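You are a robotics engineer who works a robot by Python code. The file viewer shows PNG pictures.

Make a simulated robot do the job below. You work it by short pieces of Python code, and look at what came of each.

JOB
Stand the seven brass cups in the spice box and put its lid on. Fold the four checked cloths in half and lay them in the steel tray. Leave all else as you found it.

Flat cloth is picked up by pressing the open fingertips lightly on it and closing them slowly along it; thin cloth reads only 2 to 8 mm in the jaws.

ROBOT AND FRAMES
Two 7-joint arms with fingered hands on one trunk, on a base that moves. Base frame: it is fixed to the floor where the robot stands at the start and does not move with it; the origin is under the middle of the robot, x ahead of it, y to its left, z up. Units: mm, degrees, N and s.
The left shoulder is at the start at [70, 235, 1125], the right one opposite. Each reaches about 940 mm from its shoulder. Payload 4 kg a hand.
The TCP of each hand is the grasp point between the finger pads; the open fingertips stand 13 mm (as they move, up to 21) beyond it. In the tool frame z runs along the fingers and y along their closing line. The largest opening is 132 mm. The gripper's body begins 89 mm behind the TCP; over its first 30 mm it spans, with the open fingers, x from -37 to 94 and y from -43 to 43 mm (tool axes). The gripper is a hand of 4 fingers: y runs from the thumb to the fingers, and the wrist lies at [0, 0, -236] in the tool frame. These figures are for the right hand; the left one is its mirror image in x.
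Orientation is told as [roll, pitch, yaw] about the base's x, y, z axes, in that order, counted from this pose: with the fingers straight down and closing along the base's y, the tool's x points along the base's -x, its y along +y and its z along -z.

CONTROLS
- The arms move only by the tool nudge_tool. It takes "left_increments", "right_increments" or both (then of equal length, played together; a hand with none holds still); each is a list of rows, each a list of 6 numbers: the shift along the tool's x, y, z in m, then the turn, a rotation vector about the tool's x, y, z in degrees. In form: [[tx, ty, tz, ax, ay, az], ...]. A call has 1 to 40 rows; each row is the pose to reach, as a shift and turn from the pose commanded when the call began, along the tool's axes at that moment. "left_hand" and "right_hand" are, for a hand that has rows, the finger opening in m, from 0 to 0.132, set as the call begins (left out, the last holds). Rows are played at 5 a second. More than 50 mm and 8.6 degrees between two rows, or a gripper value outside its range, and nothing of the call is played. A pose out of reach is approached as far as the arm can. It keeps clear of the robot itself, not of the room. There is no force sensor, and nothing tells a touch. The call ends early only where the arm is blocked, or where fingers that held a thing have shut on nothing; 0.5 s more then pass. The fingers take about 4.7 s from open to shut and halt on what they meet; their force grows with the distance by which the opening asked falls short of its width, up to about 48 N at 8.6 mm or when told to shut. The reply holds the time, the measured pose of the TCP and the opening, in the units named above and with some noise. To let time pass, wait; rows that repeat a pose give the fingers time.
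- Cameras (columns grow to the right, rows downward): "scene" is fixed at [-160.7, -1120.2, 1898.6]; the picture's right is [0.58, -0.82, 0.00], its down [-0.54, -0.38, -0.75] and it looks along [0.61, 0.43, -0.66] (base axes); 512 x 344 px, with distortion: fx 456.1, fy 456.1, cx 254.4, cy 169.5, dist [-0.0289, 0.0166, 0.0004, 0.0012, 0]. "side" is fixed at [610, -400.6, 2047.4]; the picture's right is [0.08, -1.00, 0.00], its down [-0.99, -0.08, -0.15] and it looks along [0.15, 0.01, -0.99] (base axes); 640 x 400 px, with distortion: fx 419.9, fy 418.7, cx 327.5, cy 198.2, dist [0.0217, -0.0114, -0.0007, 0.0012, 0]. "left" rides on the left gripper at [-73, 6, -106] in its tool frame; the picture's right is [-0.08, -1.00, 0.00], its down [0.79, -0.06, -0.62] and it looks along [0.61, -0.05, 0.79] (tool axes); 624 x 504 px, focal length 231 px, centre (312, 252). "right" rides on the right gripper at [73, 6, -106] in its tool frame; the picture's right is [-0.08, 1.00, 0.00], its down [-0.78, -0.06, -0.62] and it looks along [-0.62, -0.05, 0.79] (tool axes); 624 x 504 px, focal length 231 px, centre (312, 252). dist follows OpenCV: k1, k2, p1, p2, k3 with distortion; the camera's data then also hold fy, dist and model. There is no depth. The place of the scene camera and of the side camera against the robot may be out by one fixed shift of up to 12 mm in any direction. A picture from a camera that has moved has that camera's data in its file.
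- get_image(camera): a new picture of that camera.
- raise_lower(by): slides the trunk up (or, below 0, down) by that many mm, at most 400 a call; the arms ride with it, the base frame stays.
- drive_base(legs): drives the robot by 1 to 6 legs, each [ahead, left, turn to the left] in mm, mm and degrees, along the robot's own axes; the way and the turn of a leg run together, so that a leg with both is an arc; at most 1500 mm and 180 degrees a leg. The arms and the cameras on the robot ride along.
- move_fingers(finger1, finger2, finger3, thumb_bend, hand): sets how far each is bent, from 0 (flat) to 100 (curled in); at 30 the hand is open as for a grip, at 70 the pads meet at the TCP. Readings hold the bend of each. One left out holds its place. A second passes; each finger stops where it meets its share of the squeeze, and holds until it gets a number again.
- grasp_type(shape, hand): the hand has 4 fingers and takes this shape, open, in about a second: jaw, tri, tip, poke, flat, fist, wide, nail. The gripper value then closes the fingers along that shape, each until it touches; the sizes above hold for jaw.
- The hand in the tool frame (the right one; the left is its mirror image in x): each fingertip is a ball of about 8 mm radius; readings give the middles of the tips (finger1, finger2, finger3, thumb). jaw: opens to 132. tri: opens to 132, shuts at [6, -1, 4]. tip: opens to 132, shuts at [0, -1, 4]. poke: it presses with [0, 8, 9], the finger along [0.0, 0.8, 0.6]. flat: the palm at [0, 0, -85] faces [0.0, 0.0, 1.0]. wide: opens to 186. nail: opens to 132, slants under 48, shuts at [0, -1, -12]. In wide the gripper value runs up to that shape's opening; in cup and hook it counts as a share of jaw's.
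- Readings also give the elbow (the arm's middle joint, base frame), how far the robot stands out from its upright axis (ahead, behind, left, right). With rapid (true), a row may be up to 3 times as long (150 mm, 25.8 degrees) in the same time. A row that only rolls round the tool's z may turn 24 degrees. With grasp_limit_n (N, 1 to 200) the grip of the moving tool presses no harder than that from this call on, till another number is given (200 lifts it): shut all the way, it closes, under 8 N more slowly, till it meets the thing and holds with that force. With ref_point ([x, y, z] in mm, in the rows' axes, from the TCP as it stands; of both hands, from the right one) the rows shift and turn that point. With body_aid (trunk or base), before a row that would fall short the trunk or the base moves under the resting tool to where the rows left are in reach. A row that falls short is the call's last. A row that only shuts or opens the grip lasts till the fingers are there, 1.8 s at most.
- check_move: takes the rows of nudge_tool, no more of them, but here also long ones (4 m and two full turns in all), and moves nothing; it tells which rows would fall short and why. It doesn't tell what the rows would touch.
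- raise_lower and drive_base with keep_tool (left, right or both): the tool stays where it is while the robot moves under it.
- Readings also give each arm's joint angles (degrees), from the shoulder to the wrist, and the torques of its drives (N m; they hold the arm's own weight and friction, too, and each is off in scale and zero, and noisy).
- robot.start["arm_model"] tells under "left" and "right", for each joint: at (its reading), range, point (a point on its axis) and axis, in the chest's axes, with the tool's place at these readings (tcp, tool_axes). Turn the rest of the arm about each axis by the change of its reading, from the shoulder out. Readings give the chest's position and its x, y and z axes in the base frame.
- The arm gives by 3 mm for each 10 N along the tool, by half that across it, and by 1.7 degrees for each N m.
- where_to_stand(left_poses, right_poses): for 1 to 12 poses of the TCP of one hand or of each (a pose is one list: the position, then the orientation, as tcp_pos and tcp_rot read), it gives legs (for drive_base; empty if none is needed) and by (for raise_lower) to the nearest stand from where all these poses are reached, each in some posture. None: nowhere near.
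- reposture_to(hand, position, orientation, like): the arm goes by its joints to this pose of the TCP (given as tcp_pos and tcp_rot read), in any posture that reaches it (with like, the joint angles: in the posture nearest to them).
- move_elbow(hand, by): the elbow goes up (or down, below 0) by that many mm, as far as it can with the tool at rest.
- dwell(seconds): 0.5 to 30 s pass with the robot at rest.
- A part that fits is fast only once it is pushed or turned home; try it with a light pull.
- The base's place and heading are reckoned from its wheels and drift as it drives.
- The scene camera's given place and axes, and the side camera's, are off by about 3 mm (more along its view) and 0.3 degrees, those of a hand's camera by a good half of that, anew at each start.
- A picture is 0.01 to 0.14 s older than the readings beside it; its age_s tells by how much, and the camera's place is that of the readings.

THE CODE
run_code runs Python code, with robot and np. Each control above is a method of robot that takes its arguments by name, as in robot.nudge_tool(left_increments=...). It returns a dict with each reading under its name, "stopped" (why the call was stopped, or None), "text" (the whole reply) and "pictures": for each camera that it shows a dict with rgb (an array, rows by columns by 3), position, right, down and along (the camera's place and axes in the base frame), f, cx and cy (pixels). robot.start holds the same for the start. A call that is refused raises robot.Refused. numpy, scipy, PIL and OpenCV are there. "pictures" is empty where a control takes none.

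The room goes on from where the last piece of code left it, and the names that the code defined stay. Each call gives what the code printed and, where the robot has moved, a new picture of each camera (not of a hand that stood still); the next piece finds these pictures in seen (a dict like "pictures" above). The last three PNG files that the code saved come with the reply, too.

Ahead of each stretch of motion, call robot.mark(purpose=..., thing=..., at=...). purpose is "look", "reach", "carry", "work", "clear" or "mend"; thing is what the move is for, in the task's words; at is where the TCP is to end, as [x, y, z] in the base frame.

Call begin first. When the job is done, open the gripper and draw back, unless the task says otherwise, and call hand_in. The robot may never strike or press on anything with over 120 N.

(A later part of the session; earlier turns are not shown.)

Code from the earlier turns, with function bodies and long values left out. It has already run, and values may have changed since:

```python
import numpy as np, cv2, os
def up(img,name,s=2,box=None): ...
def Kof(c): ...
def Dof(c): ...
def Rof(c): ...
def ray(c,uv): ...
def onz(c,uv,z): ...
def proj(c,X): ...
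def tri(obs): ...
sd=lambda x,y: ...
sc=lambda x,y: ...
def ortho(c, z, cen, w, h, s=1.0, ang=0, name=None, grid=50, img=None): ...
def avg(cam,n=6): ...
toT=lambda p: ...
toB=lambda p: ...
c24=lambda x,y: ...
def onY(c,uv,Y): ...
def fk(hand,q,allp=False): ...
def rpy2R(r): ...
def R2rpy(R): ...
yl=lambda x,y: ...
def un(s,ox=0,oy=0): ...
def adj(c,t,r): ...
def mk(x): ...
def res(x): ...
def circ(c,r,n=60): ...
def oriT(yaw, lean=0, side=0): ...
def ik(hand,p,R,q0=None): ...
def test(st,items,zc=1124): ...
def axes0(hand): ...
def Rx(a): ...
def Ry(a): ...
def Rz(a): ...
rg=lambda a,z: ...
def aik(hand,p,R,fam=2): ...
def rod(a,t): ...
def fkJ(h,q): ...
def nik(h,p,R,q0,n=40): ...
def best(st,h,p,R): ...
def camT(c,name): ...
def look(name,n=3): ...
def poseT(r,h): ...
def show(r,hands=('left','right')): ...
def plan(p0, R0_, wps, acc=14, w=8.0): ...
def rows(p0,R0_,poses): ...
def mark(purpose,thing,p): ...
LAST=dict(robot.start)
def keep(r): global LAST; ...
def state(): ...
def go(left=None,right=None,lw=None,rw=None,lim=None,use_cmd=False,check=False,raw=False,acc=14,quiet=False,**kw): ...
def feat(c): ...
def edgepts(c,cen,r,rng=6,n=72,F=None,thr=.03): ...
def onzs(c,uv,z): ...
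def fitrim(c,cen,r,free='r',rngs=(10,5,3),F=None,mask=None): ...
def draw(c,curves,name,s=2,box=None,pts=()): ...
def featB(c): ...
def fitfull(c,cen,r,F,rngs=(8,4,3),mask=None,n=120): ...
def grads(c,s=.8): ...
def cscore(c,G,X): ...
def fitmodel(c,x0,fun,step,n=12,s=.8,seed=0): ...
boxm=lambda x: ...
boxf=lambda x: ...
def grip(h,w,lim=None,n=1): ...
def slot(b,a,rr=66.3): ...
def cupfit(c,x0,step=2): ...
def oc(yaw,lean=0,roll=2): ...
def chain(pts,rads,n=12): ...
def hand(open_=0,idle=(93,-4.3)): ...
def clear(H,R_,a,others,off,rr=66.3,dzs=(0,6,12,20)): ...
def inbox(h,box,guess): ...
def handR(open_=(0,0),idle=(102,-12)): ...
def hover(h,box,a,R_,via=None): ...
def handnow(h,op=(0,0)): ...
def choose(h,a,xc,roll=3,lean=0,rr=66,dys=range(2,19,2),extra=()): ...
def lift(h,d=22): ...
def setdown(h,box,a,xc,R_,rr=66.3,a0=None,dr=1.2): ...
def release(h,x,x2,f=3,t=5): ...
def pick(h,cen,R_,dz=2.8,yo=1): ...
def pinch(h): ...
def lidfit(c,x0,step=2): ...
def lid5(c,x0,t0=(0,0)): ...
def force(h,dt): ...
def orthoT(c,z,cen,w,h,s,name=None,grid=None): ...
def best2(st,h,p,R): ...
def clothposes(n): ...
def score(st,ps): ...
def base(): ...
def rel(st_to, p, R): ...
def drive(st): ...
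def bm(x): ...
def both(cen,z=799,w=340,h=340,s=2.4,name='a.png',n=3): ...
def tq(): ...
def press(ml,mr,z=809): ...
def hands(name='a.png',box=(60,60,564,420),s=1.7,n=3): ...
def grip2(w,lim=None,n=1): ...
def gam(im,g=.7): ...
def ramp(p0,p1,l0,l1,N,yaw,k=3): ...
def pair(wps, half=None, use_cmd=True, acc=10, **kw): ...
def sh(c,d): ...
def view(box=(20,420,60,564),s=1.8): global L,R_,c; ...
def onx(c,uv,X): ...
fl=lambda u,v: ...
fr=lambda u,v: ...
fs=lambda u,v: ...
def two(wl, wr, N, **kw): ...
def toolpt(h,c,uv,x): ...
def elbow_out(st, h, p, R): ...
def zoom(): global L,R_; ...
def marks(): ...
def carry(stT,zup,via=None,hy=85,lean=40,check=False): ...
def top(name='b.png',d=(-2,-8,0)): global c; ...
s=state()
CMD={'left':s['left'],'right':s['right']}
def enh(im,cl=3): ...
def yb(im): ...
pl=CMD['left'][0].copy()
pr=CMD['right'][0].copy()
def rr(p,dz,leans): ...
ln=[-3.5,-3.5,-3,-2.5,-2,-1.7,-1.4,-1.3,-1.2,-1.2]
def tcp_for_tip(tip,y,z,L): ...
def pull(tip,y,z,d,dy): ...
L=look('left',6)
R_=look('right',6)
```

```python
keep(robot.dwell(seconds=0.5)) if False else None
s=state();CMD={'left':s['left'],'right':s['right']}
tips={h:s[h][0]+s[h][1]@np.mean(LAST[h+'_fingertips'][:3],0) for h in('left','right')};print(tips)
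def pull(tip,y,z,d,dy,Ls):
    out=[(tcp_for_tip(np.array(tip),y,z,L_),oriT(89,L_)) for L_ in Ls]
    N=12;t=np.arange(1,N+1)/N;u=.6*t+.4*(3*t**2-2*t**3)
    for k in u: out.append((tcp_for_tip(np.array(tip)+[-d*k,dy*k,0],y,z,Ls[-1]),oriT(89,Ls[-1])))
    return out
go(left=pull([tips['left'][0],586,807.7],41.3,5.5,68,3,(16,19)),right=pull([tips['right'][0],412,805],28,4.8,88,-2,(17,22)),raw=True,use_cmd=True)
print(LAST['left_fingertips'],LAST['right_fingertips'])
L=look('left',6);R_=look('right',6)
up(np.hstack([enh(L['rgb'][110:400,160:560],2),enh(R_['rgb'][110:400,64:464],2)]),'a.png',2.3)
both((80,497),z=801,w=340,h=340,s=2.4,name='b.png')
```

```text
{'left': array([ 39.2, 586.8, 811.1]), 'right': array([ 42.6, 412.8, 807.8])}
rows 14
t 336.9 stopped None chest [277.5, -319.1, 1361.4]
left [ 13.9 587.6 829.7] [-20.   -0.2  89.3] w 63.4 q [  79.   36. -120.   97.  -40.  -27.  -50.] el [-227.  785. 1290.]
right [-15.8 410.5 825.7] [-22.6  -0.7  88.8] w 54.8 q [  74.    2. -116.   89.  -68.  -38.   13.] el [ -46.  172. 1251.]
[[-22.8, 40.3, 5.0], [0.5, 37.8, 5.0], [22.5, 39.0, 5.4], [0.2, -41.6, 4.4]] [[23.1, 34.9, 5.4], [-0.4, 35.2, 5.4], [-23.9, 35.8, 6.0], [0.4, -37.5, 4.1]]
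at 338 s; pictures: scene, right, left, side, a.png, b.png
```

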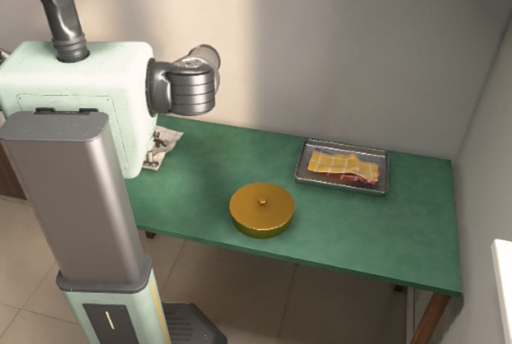

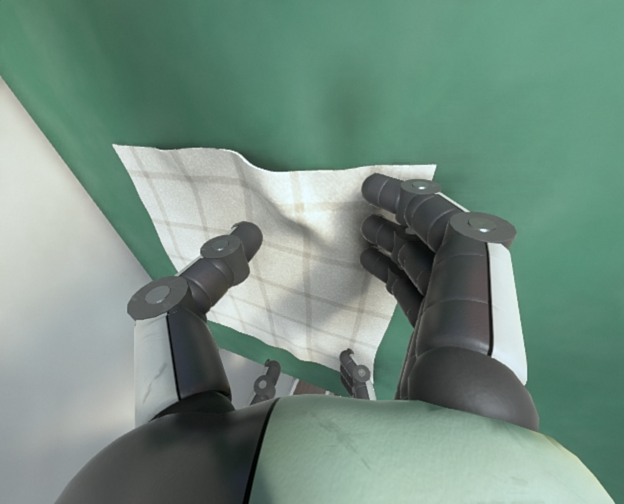

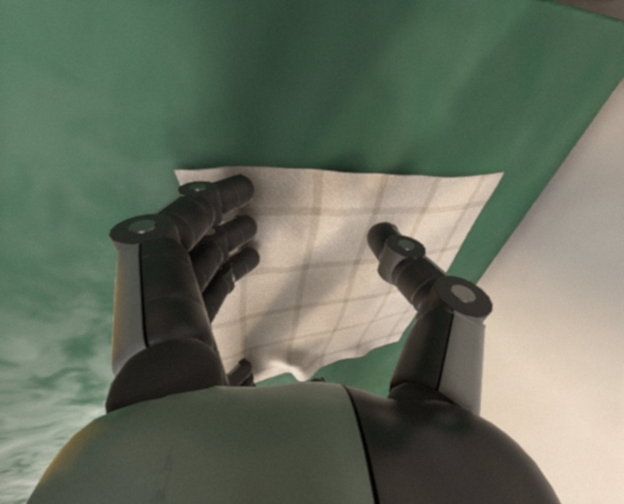

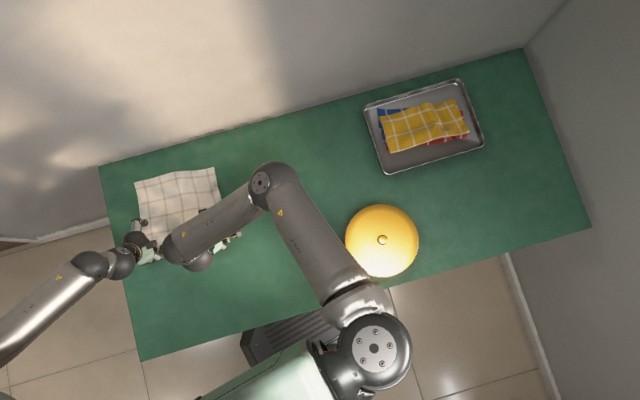

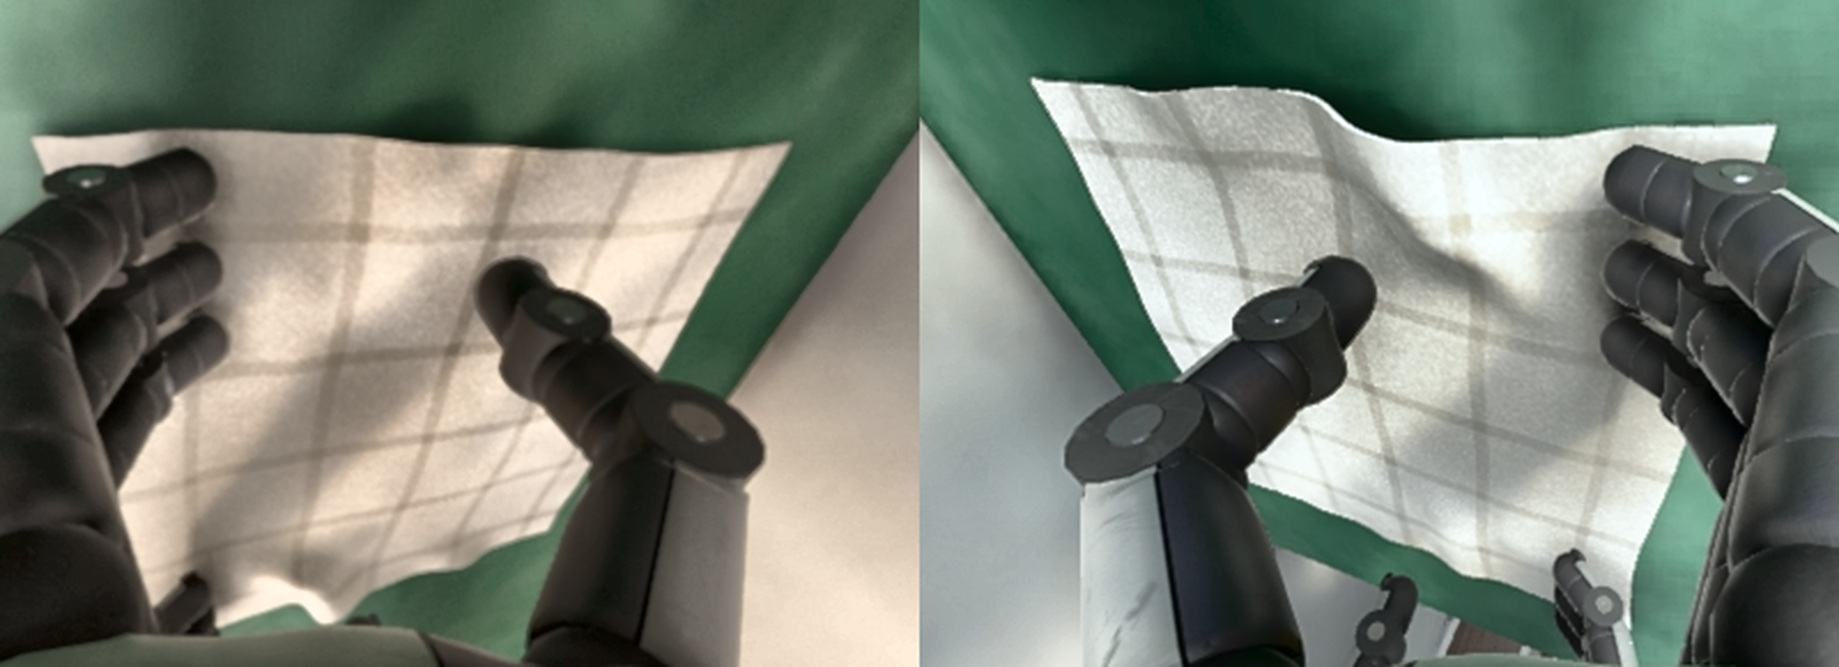

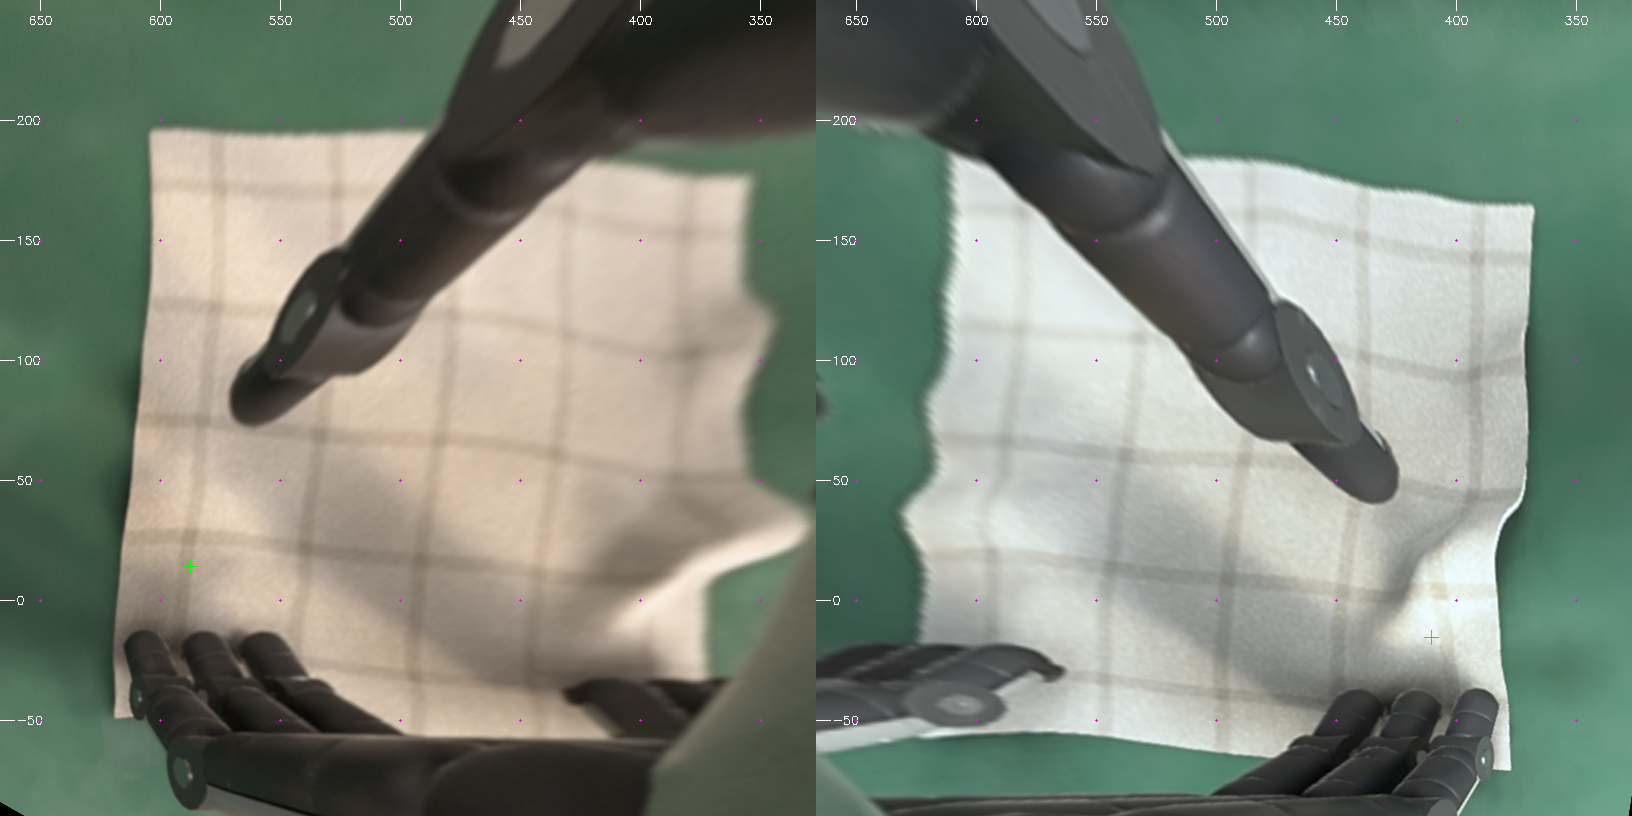

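```python
s=state();Rr=CMD['right'][1];pr=CMD['right'][0]
f1=np.array([23.1,35,5.4]);tip=pr+Rr@f1;print(tip)
R5=oriT(89,20,6)
rows_r=[(tip+d-R5@f1,R5) for d in([0,0,0],[-4,-1,0],[-9,-2,0],[-14,-3,0],[-18,-4,0],[-19,-4,3],[-19,-4,9],[-17,-4,16])]
pl=CMD['left'][0];Rl=CMD['left'][1]
rows_l=[(pl,Rl)]*5+[(pl+[0,0,3],Rl),(pl+[0,0,9],Rl),(pl+[2,0,16],Rl)]
go(left=rows_l,right=rows_r,raw=True,use_cmd=True)
print(LAST['left_fingertips'],LAST['right_fingertips'])
L=look('left',6);R_=look('right',6)
up(np.hstack([enh(L['rgb'][110:400,160:560],2),enh(R_['rgb'][110:400,64:464],2)]),'a.png',2.3)
both((60,490),z=800,w=340,h=340,s=2.4,name='b.png')
```

```text
[-52.1 387.5 801.7]
rows 8
t 340.4 stopped None chest [277.2, -318.5, 1362.1]
left [ 10.7 588.5 840.1] [-19.7  -0.3  89.2] w 64.7 q [  80.   37. -119.   99.  -41.  -27.  -49.] el [-229.  787. 1297.]
right [-38.2 403.9 836.6] [-20.   -6.3  89. ] w 56.1 q [  75.    8. -116.   98.  -63.  -40.   14.] el [ -35.  137. 1258.]
[[-22.8, 40.3, 5.0], [0.0, 40.0, 4.8], [23.3, 40.2, 5.3], [0.2, -41.6, 4.4]] [[22.7, 36.0, 5.4], [-0.3, 36.8, 5.0], [-22.9, 36.9, 4.6], [0.4, -37.5, 4.1]]
at 340 s; pictures: scene, right, left, side, a.png, b.png
```

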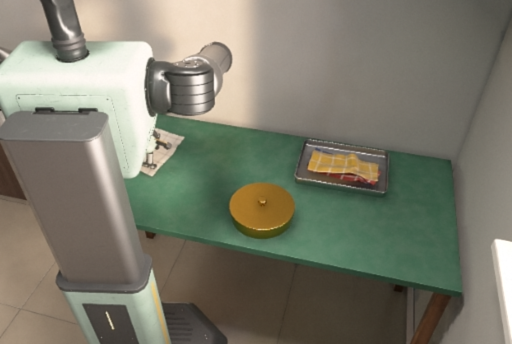

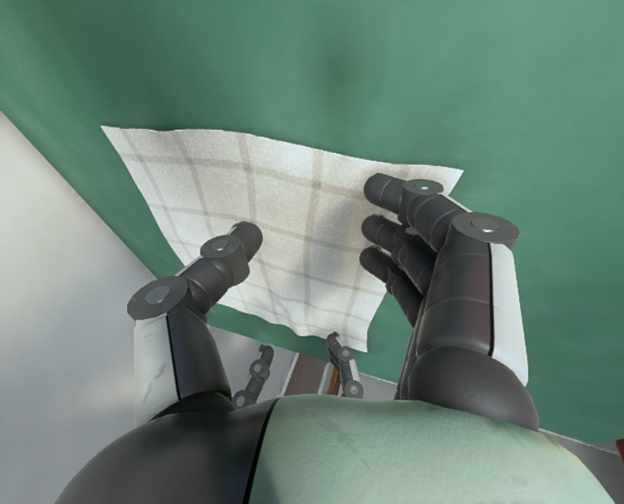

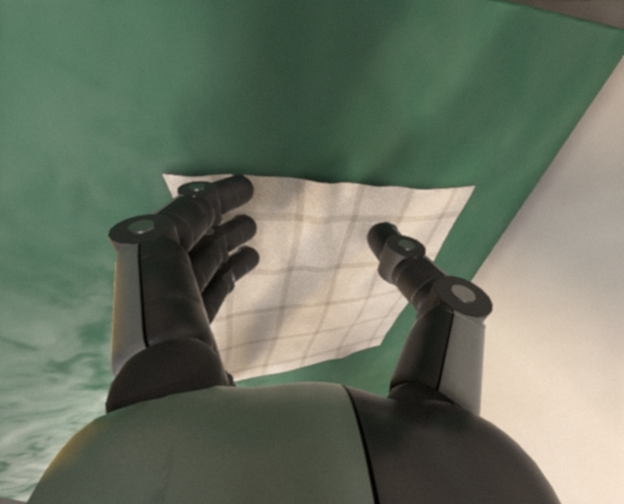

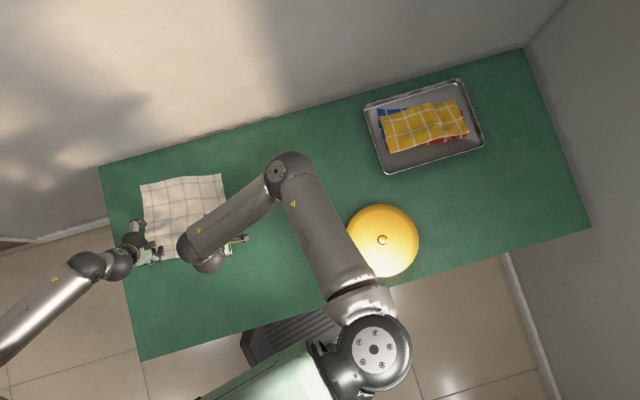

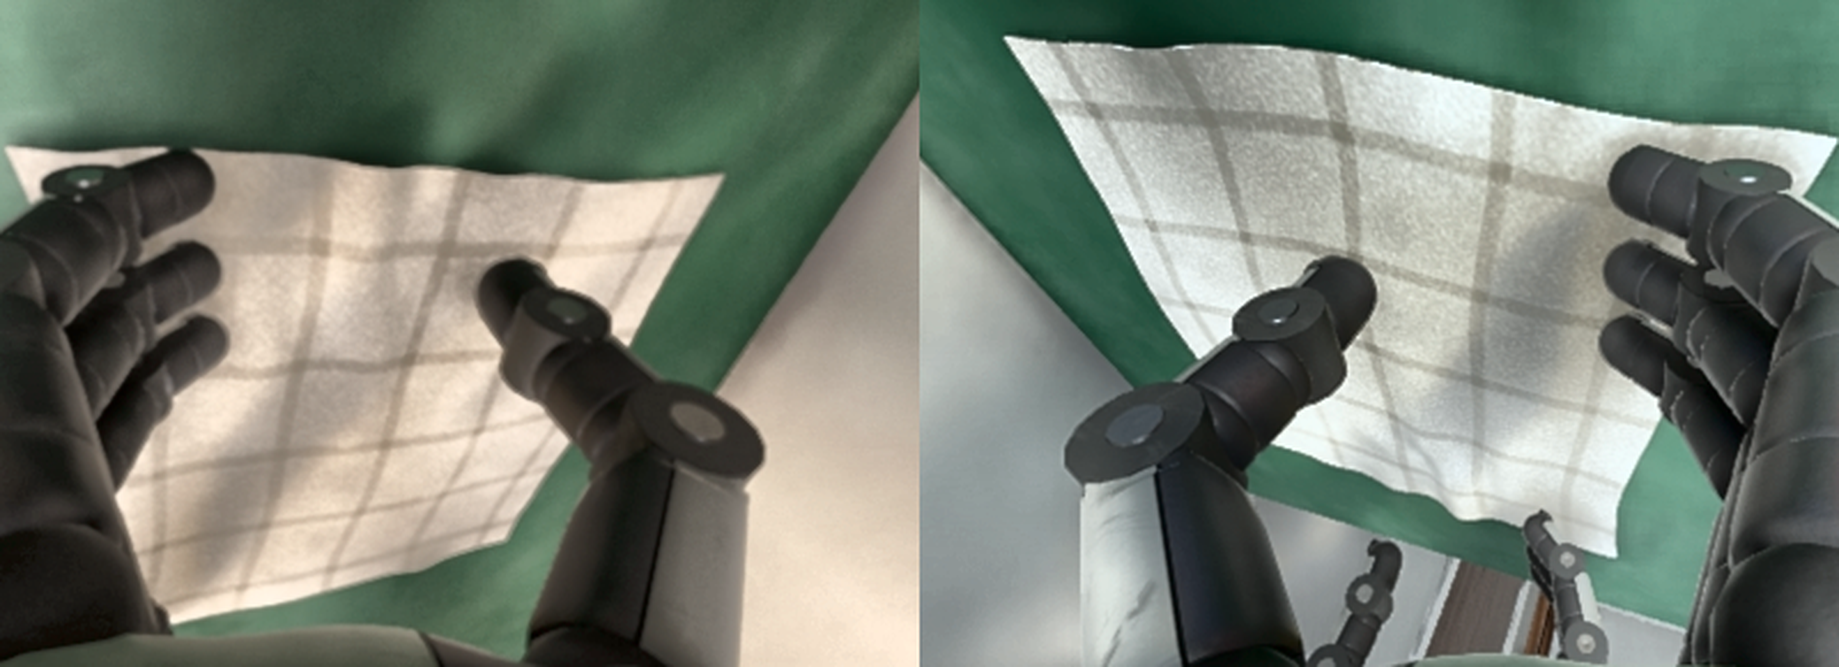

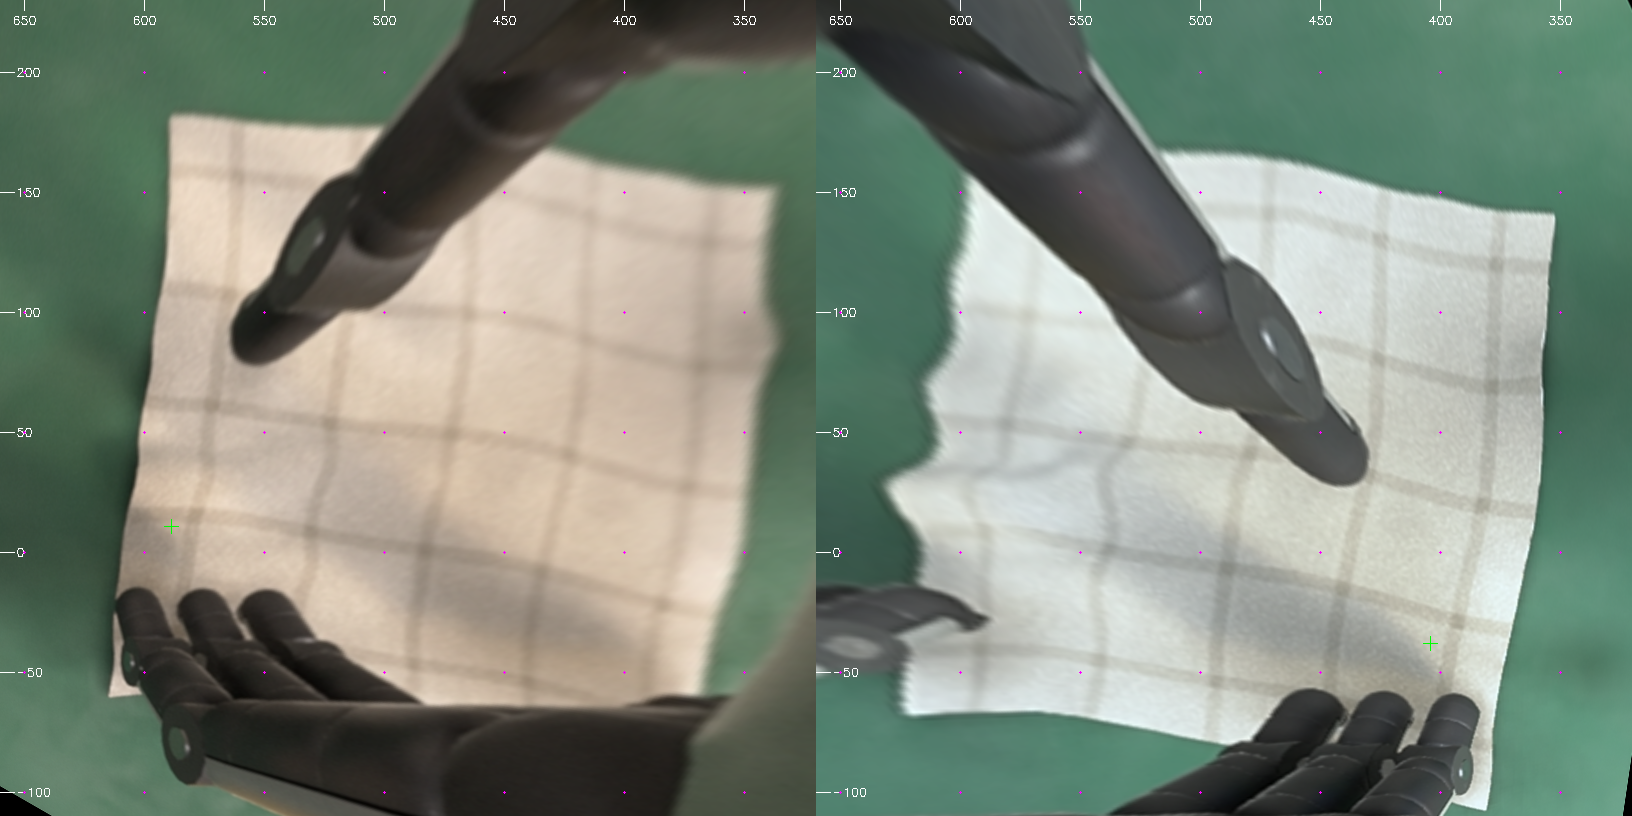

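```python
mark('reach','white checked cloth',[16.5,397,813])
RL=oriT(84,-3.3);RR=oriT(79,-3.3)
two([([35,576,842],oriT(86,8)),([53,566,836],RL),([54.5,565,822],RL),([54.5,565,811],RL)],[([-8,400,840],oriT(84,8,2)),([15,397,834],RR),([16.5,397,820],RR),([16.5,397,808.3],RR)],12,lw=31,rw=31)
print(LAST['left_fingertips'],LAST['right_fingertips'],LAST['left_bend'],LAST['right_bend'])
def zoom2():
    global L,R_
    L=look('left',6);R_=look('right',6)
    up(np.hstack([enh(L['rgb'][150:390,220:410],2),enh(R_['rgb'][150:390,220:410],2)]),'a.png',4.5)
zoom2();marks()
```

```text
rows 12
t 343.3 stopped None chest [275.8, -320.7, 1362.6]
left [ 57.4 563.6 815.7] [ 2.1  0.  84. ] w 30.7 q [  78.   13. -118.   59.  -59.    6.  -58.] el [-152.  666. 1278.]
right [ 18.1 396.3 812.3] [ 2.3  0.5 79. ] w 32.0 q [  73.    5. -109.   67.  -65.   -6.   -3.] el [ -40.  153. 1252.]
[[-23.1, 22.9, 4.0], [0.0, 23.5, 4.9], [22.8, 23.8, 5.1], [-0.2, -23.2, 3.1]] [[23.3, 24.4, 5.8], [0.3, 22.7, 5.0], [-23.3, 23.3, 4.8], [0.2, -24.3, 2.4]] [61.0, 61.0, 61.0, 61.0] [61.0, 61.0, 61.0, 60.0]
at 343 s; pictures: scene, right, left, side, a.png, b.png
```

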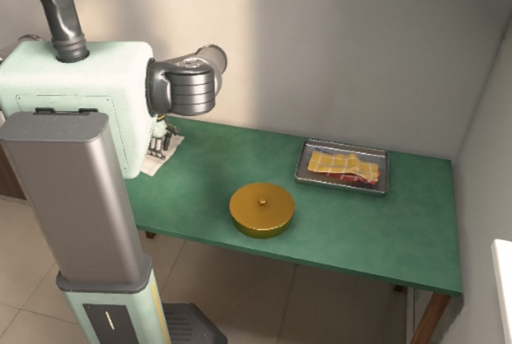

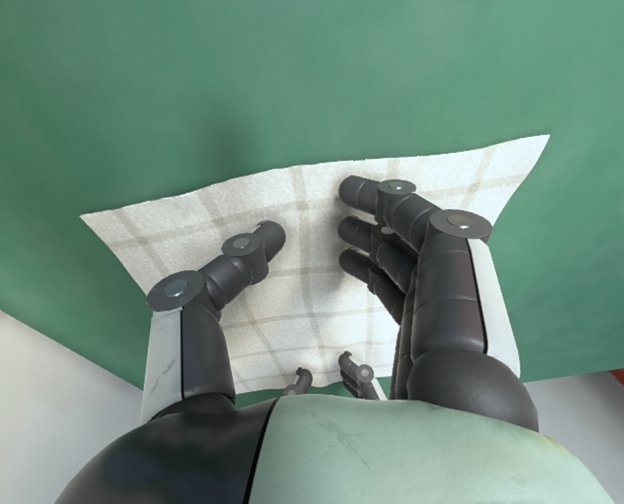

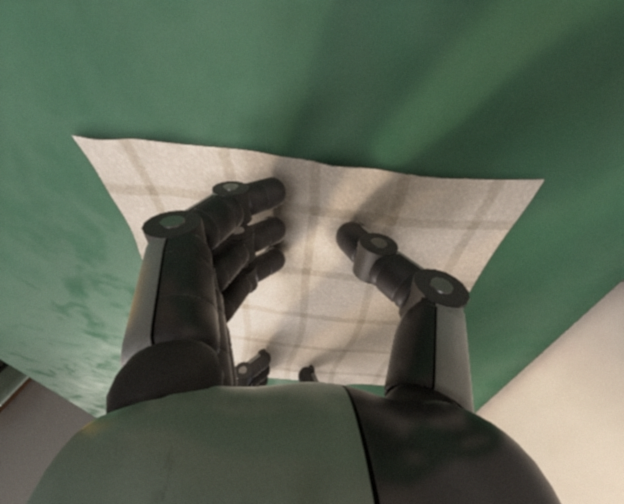

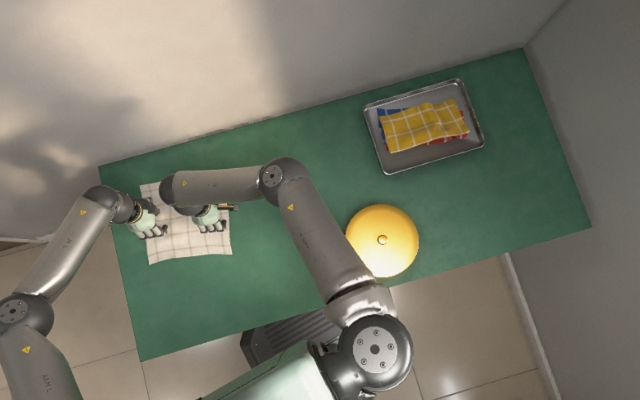

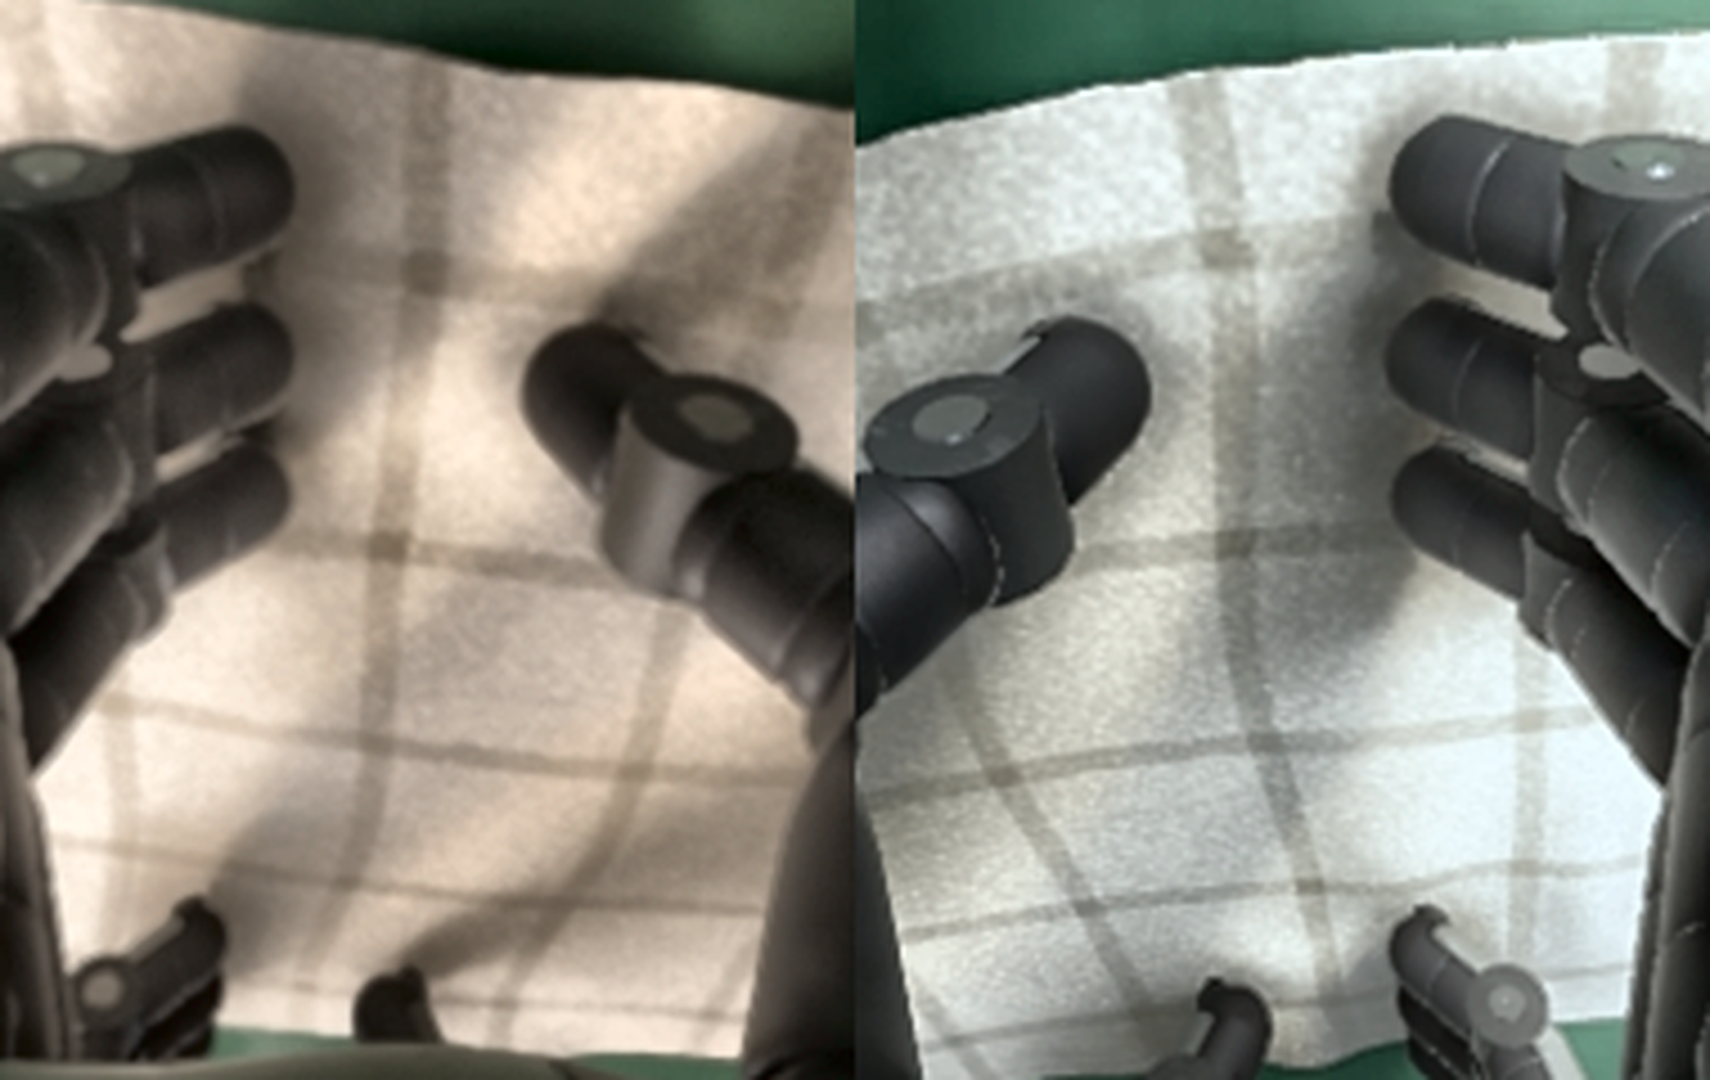

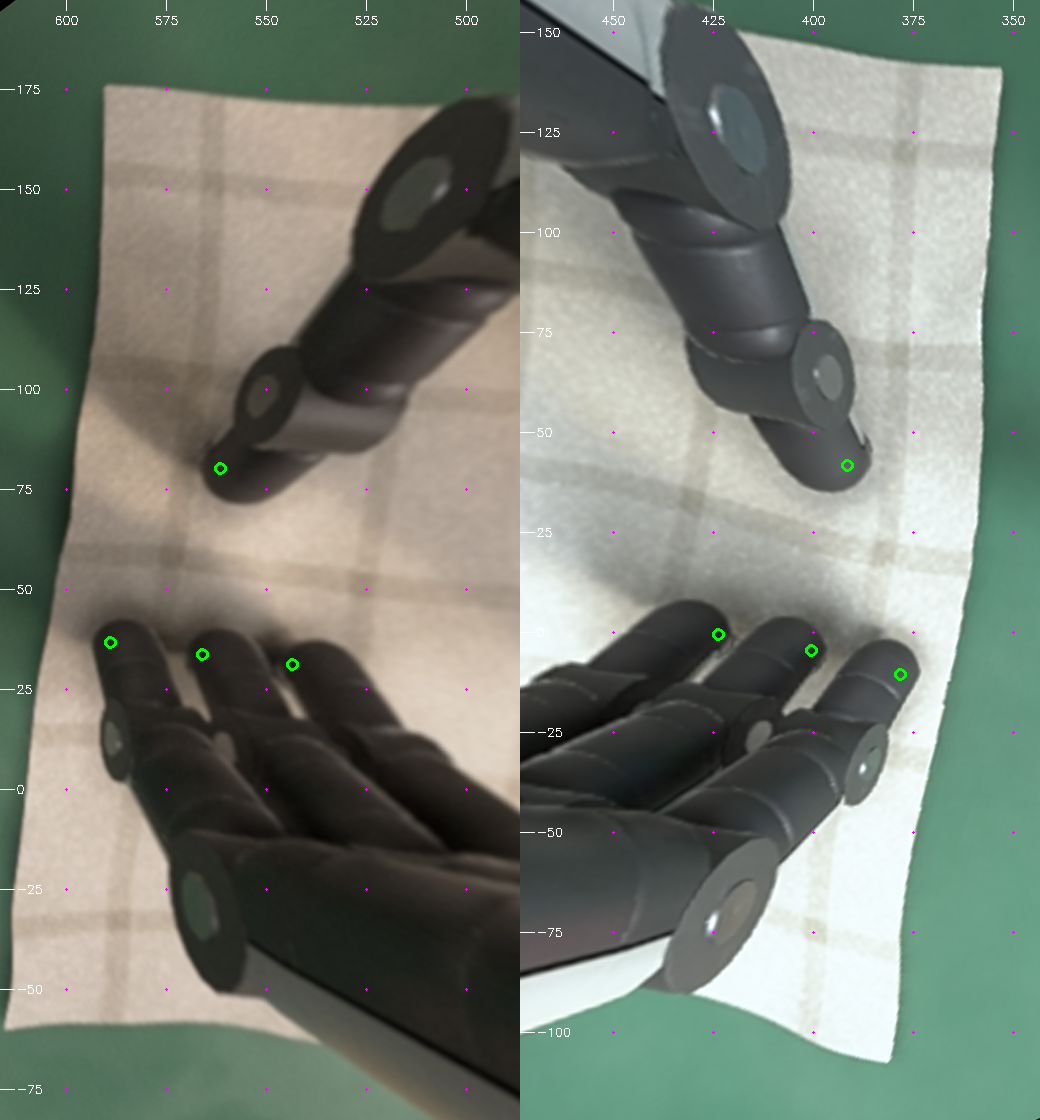

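```python
mark('work','white checked cloth',[57,564,816])
r=keep(robot.move_fingers(thumb_bend=69,hand='left'));show(LAST)
print(LAST['left_fingertips'],LAST['right_fingertips'],LAST['left_bend'],LAST['right_bend'])
zoom2();marks()
```

```text
t 344.2 stopped None chest [276.0, -320.8, 1362.4]
left [ 60.1 563.4 816.9] [ 1.7  0.  84.1] w 34.0 q [  78.   13. -118.   60.  -59.    6.  -58.] el [-153.  667. 1279.]
right [ 17.6 396.3 812.5] [ 2.2  0.5 79. ] w 31.7 q [  73.    5. -109.   68.  -65.   -6.   -3.] el [ -40.  153. 1252.]
[[-23.1, 22.9, 4.0], [0.0, 23.5, 4.9], [22.8, 23.8, 5.1], [0.6, -20.1, 4.4]] [[23.3, 24.4, 5.8], [0.3, 22.7, 5.0], [-23.3, 23.3, 4.8], [0.2, -24.3, 2.4]] [61.0, 61.0, 61.0, 65.0] [61.0, 61.0, 61.0, 61.0]
at 344 s; pictures: scene, left, side, a.png, b.png
```

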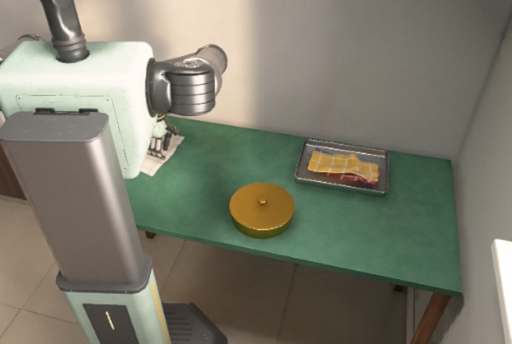

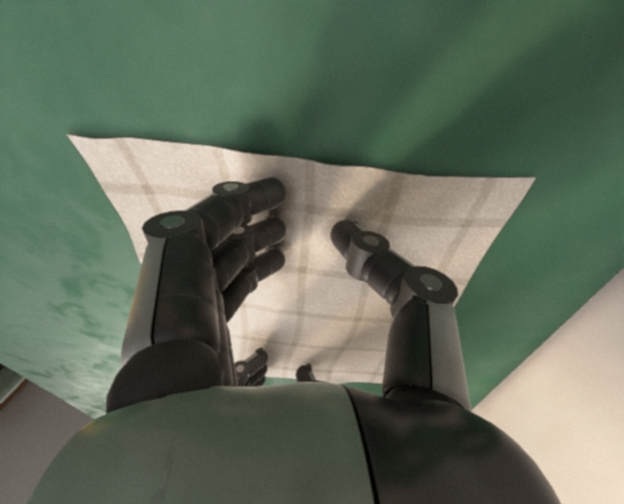

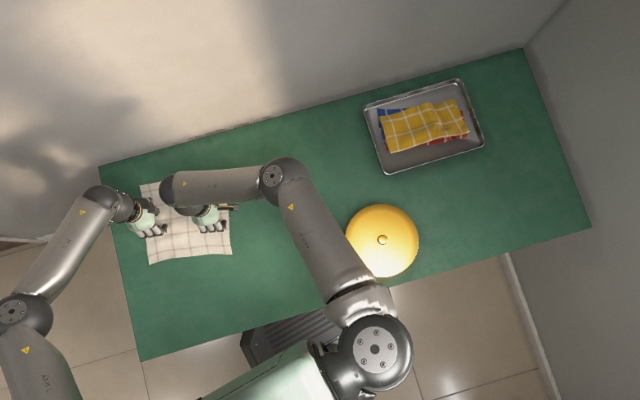

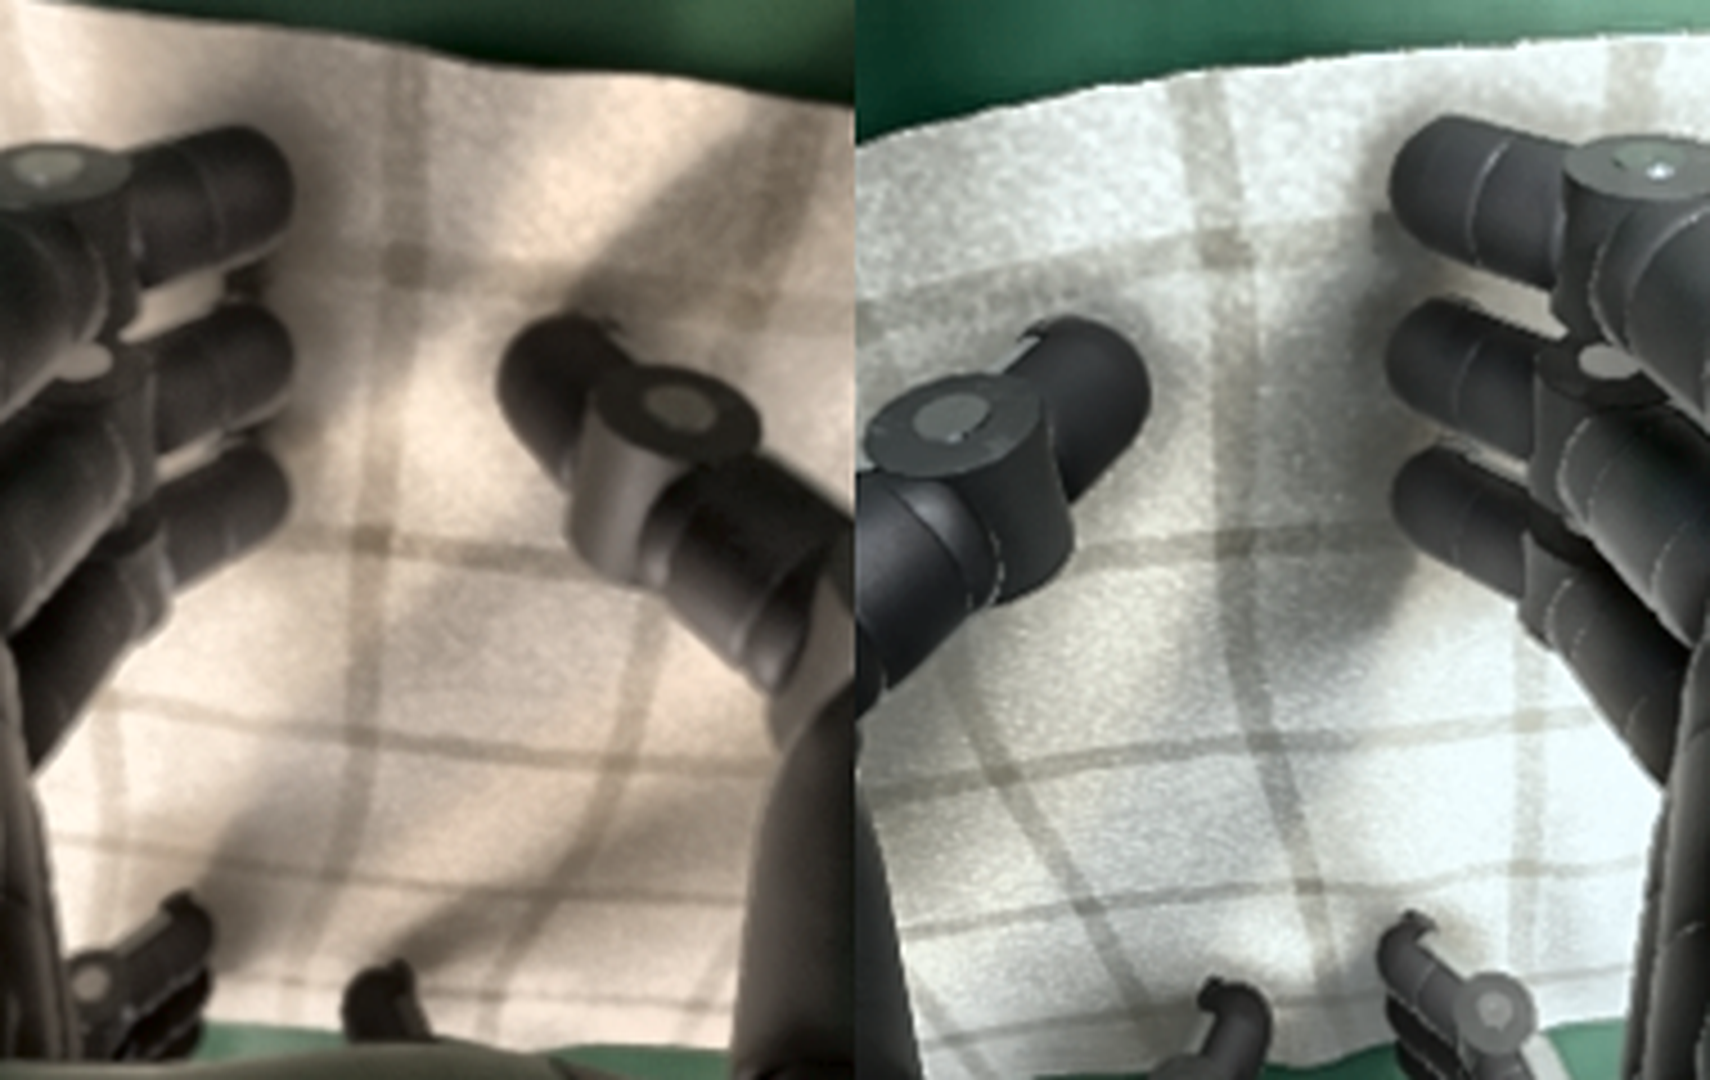

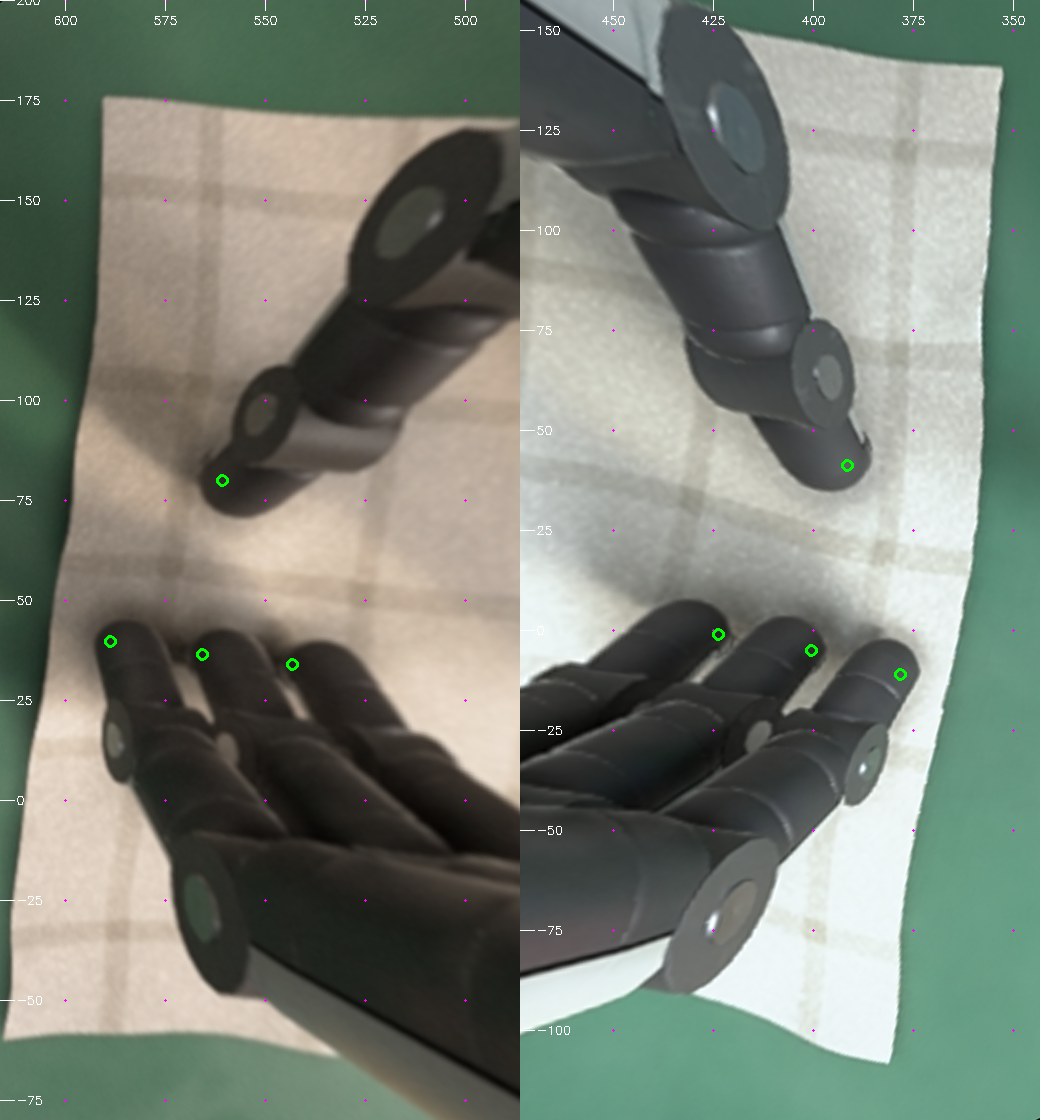

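```python
mark('work','white checked cloth',[17,397,813])
pl=CMD['left'][0].copy();pr=CMD['right'][0].copy()
go(left=ramp(pl,[55,565,812.3],-3,-4.5,4,84,1),right=ramp(pr,[16.5,397,809.2],-3.6,-5,4,79,1),raw=True,use_cmd=True,lw=14,rw=14,lim=40)
print(LAST['left_fingertips'],LAST['right_fingertips'],LAST['left_bend'],LAST['right_bend'])
zoom2();marks()
```

```text
rows 4
t 345.7 stopped None chest [277.6, -319.2, 1362.1]
left [ 57.1 563.6 813.5] [ 3.8  0.3 84.2] w 7.9 q [  78.   12. -118.   57.  -61.    8.  -59.] el [-150.  658. 1276.]
right [ 16.9 396.  809.8] [ 4.6  0.7 79.2] w 14.5 q [  73.    5. -109.   65.  -65.   -3.   -5.] el [ -41.  154. 1250.]
[[-22.7, 5.8, 2.5], [-0.1, 11.1, 3.8], [22.7, 6.8, 1.8], [0.5, 0.0, -2.3]] [[23.1, 10.3, 3.3], [-0.2, 9.9, 2.7], [-22.9, 10.1, 2.6], [-0.3, -10.0, -0.6]] [72.0, 69.0, 71.0, 73.0] [70.0, 70.0, 70.0, 66.0]
at 346 s; pictures: scene, right, left, side, a.png, b.png
```

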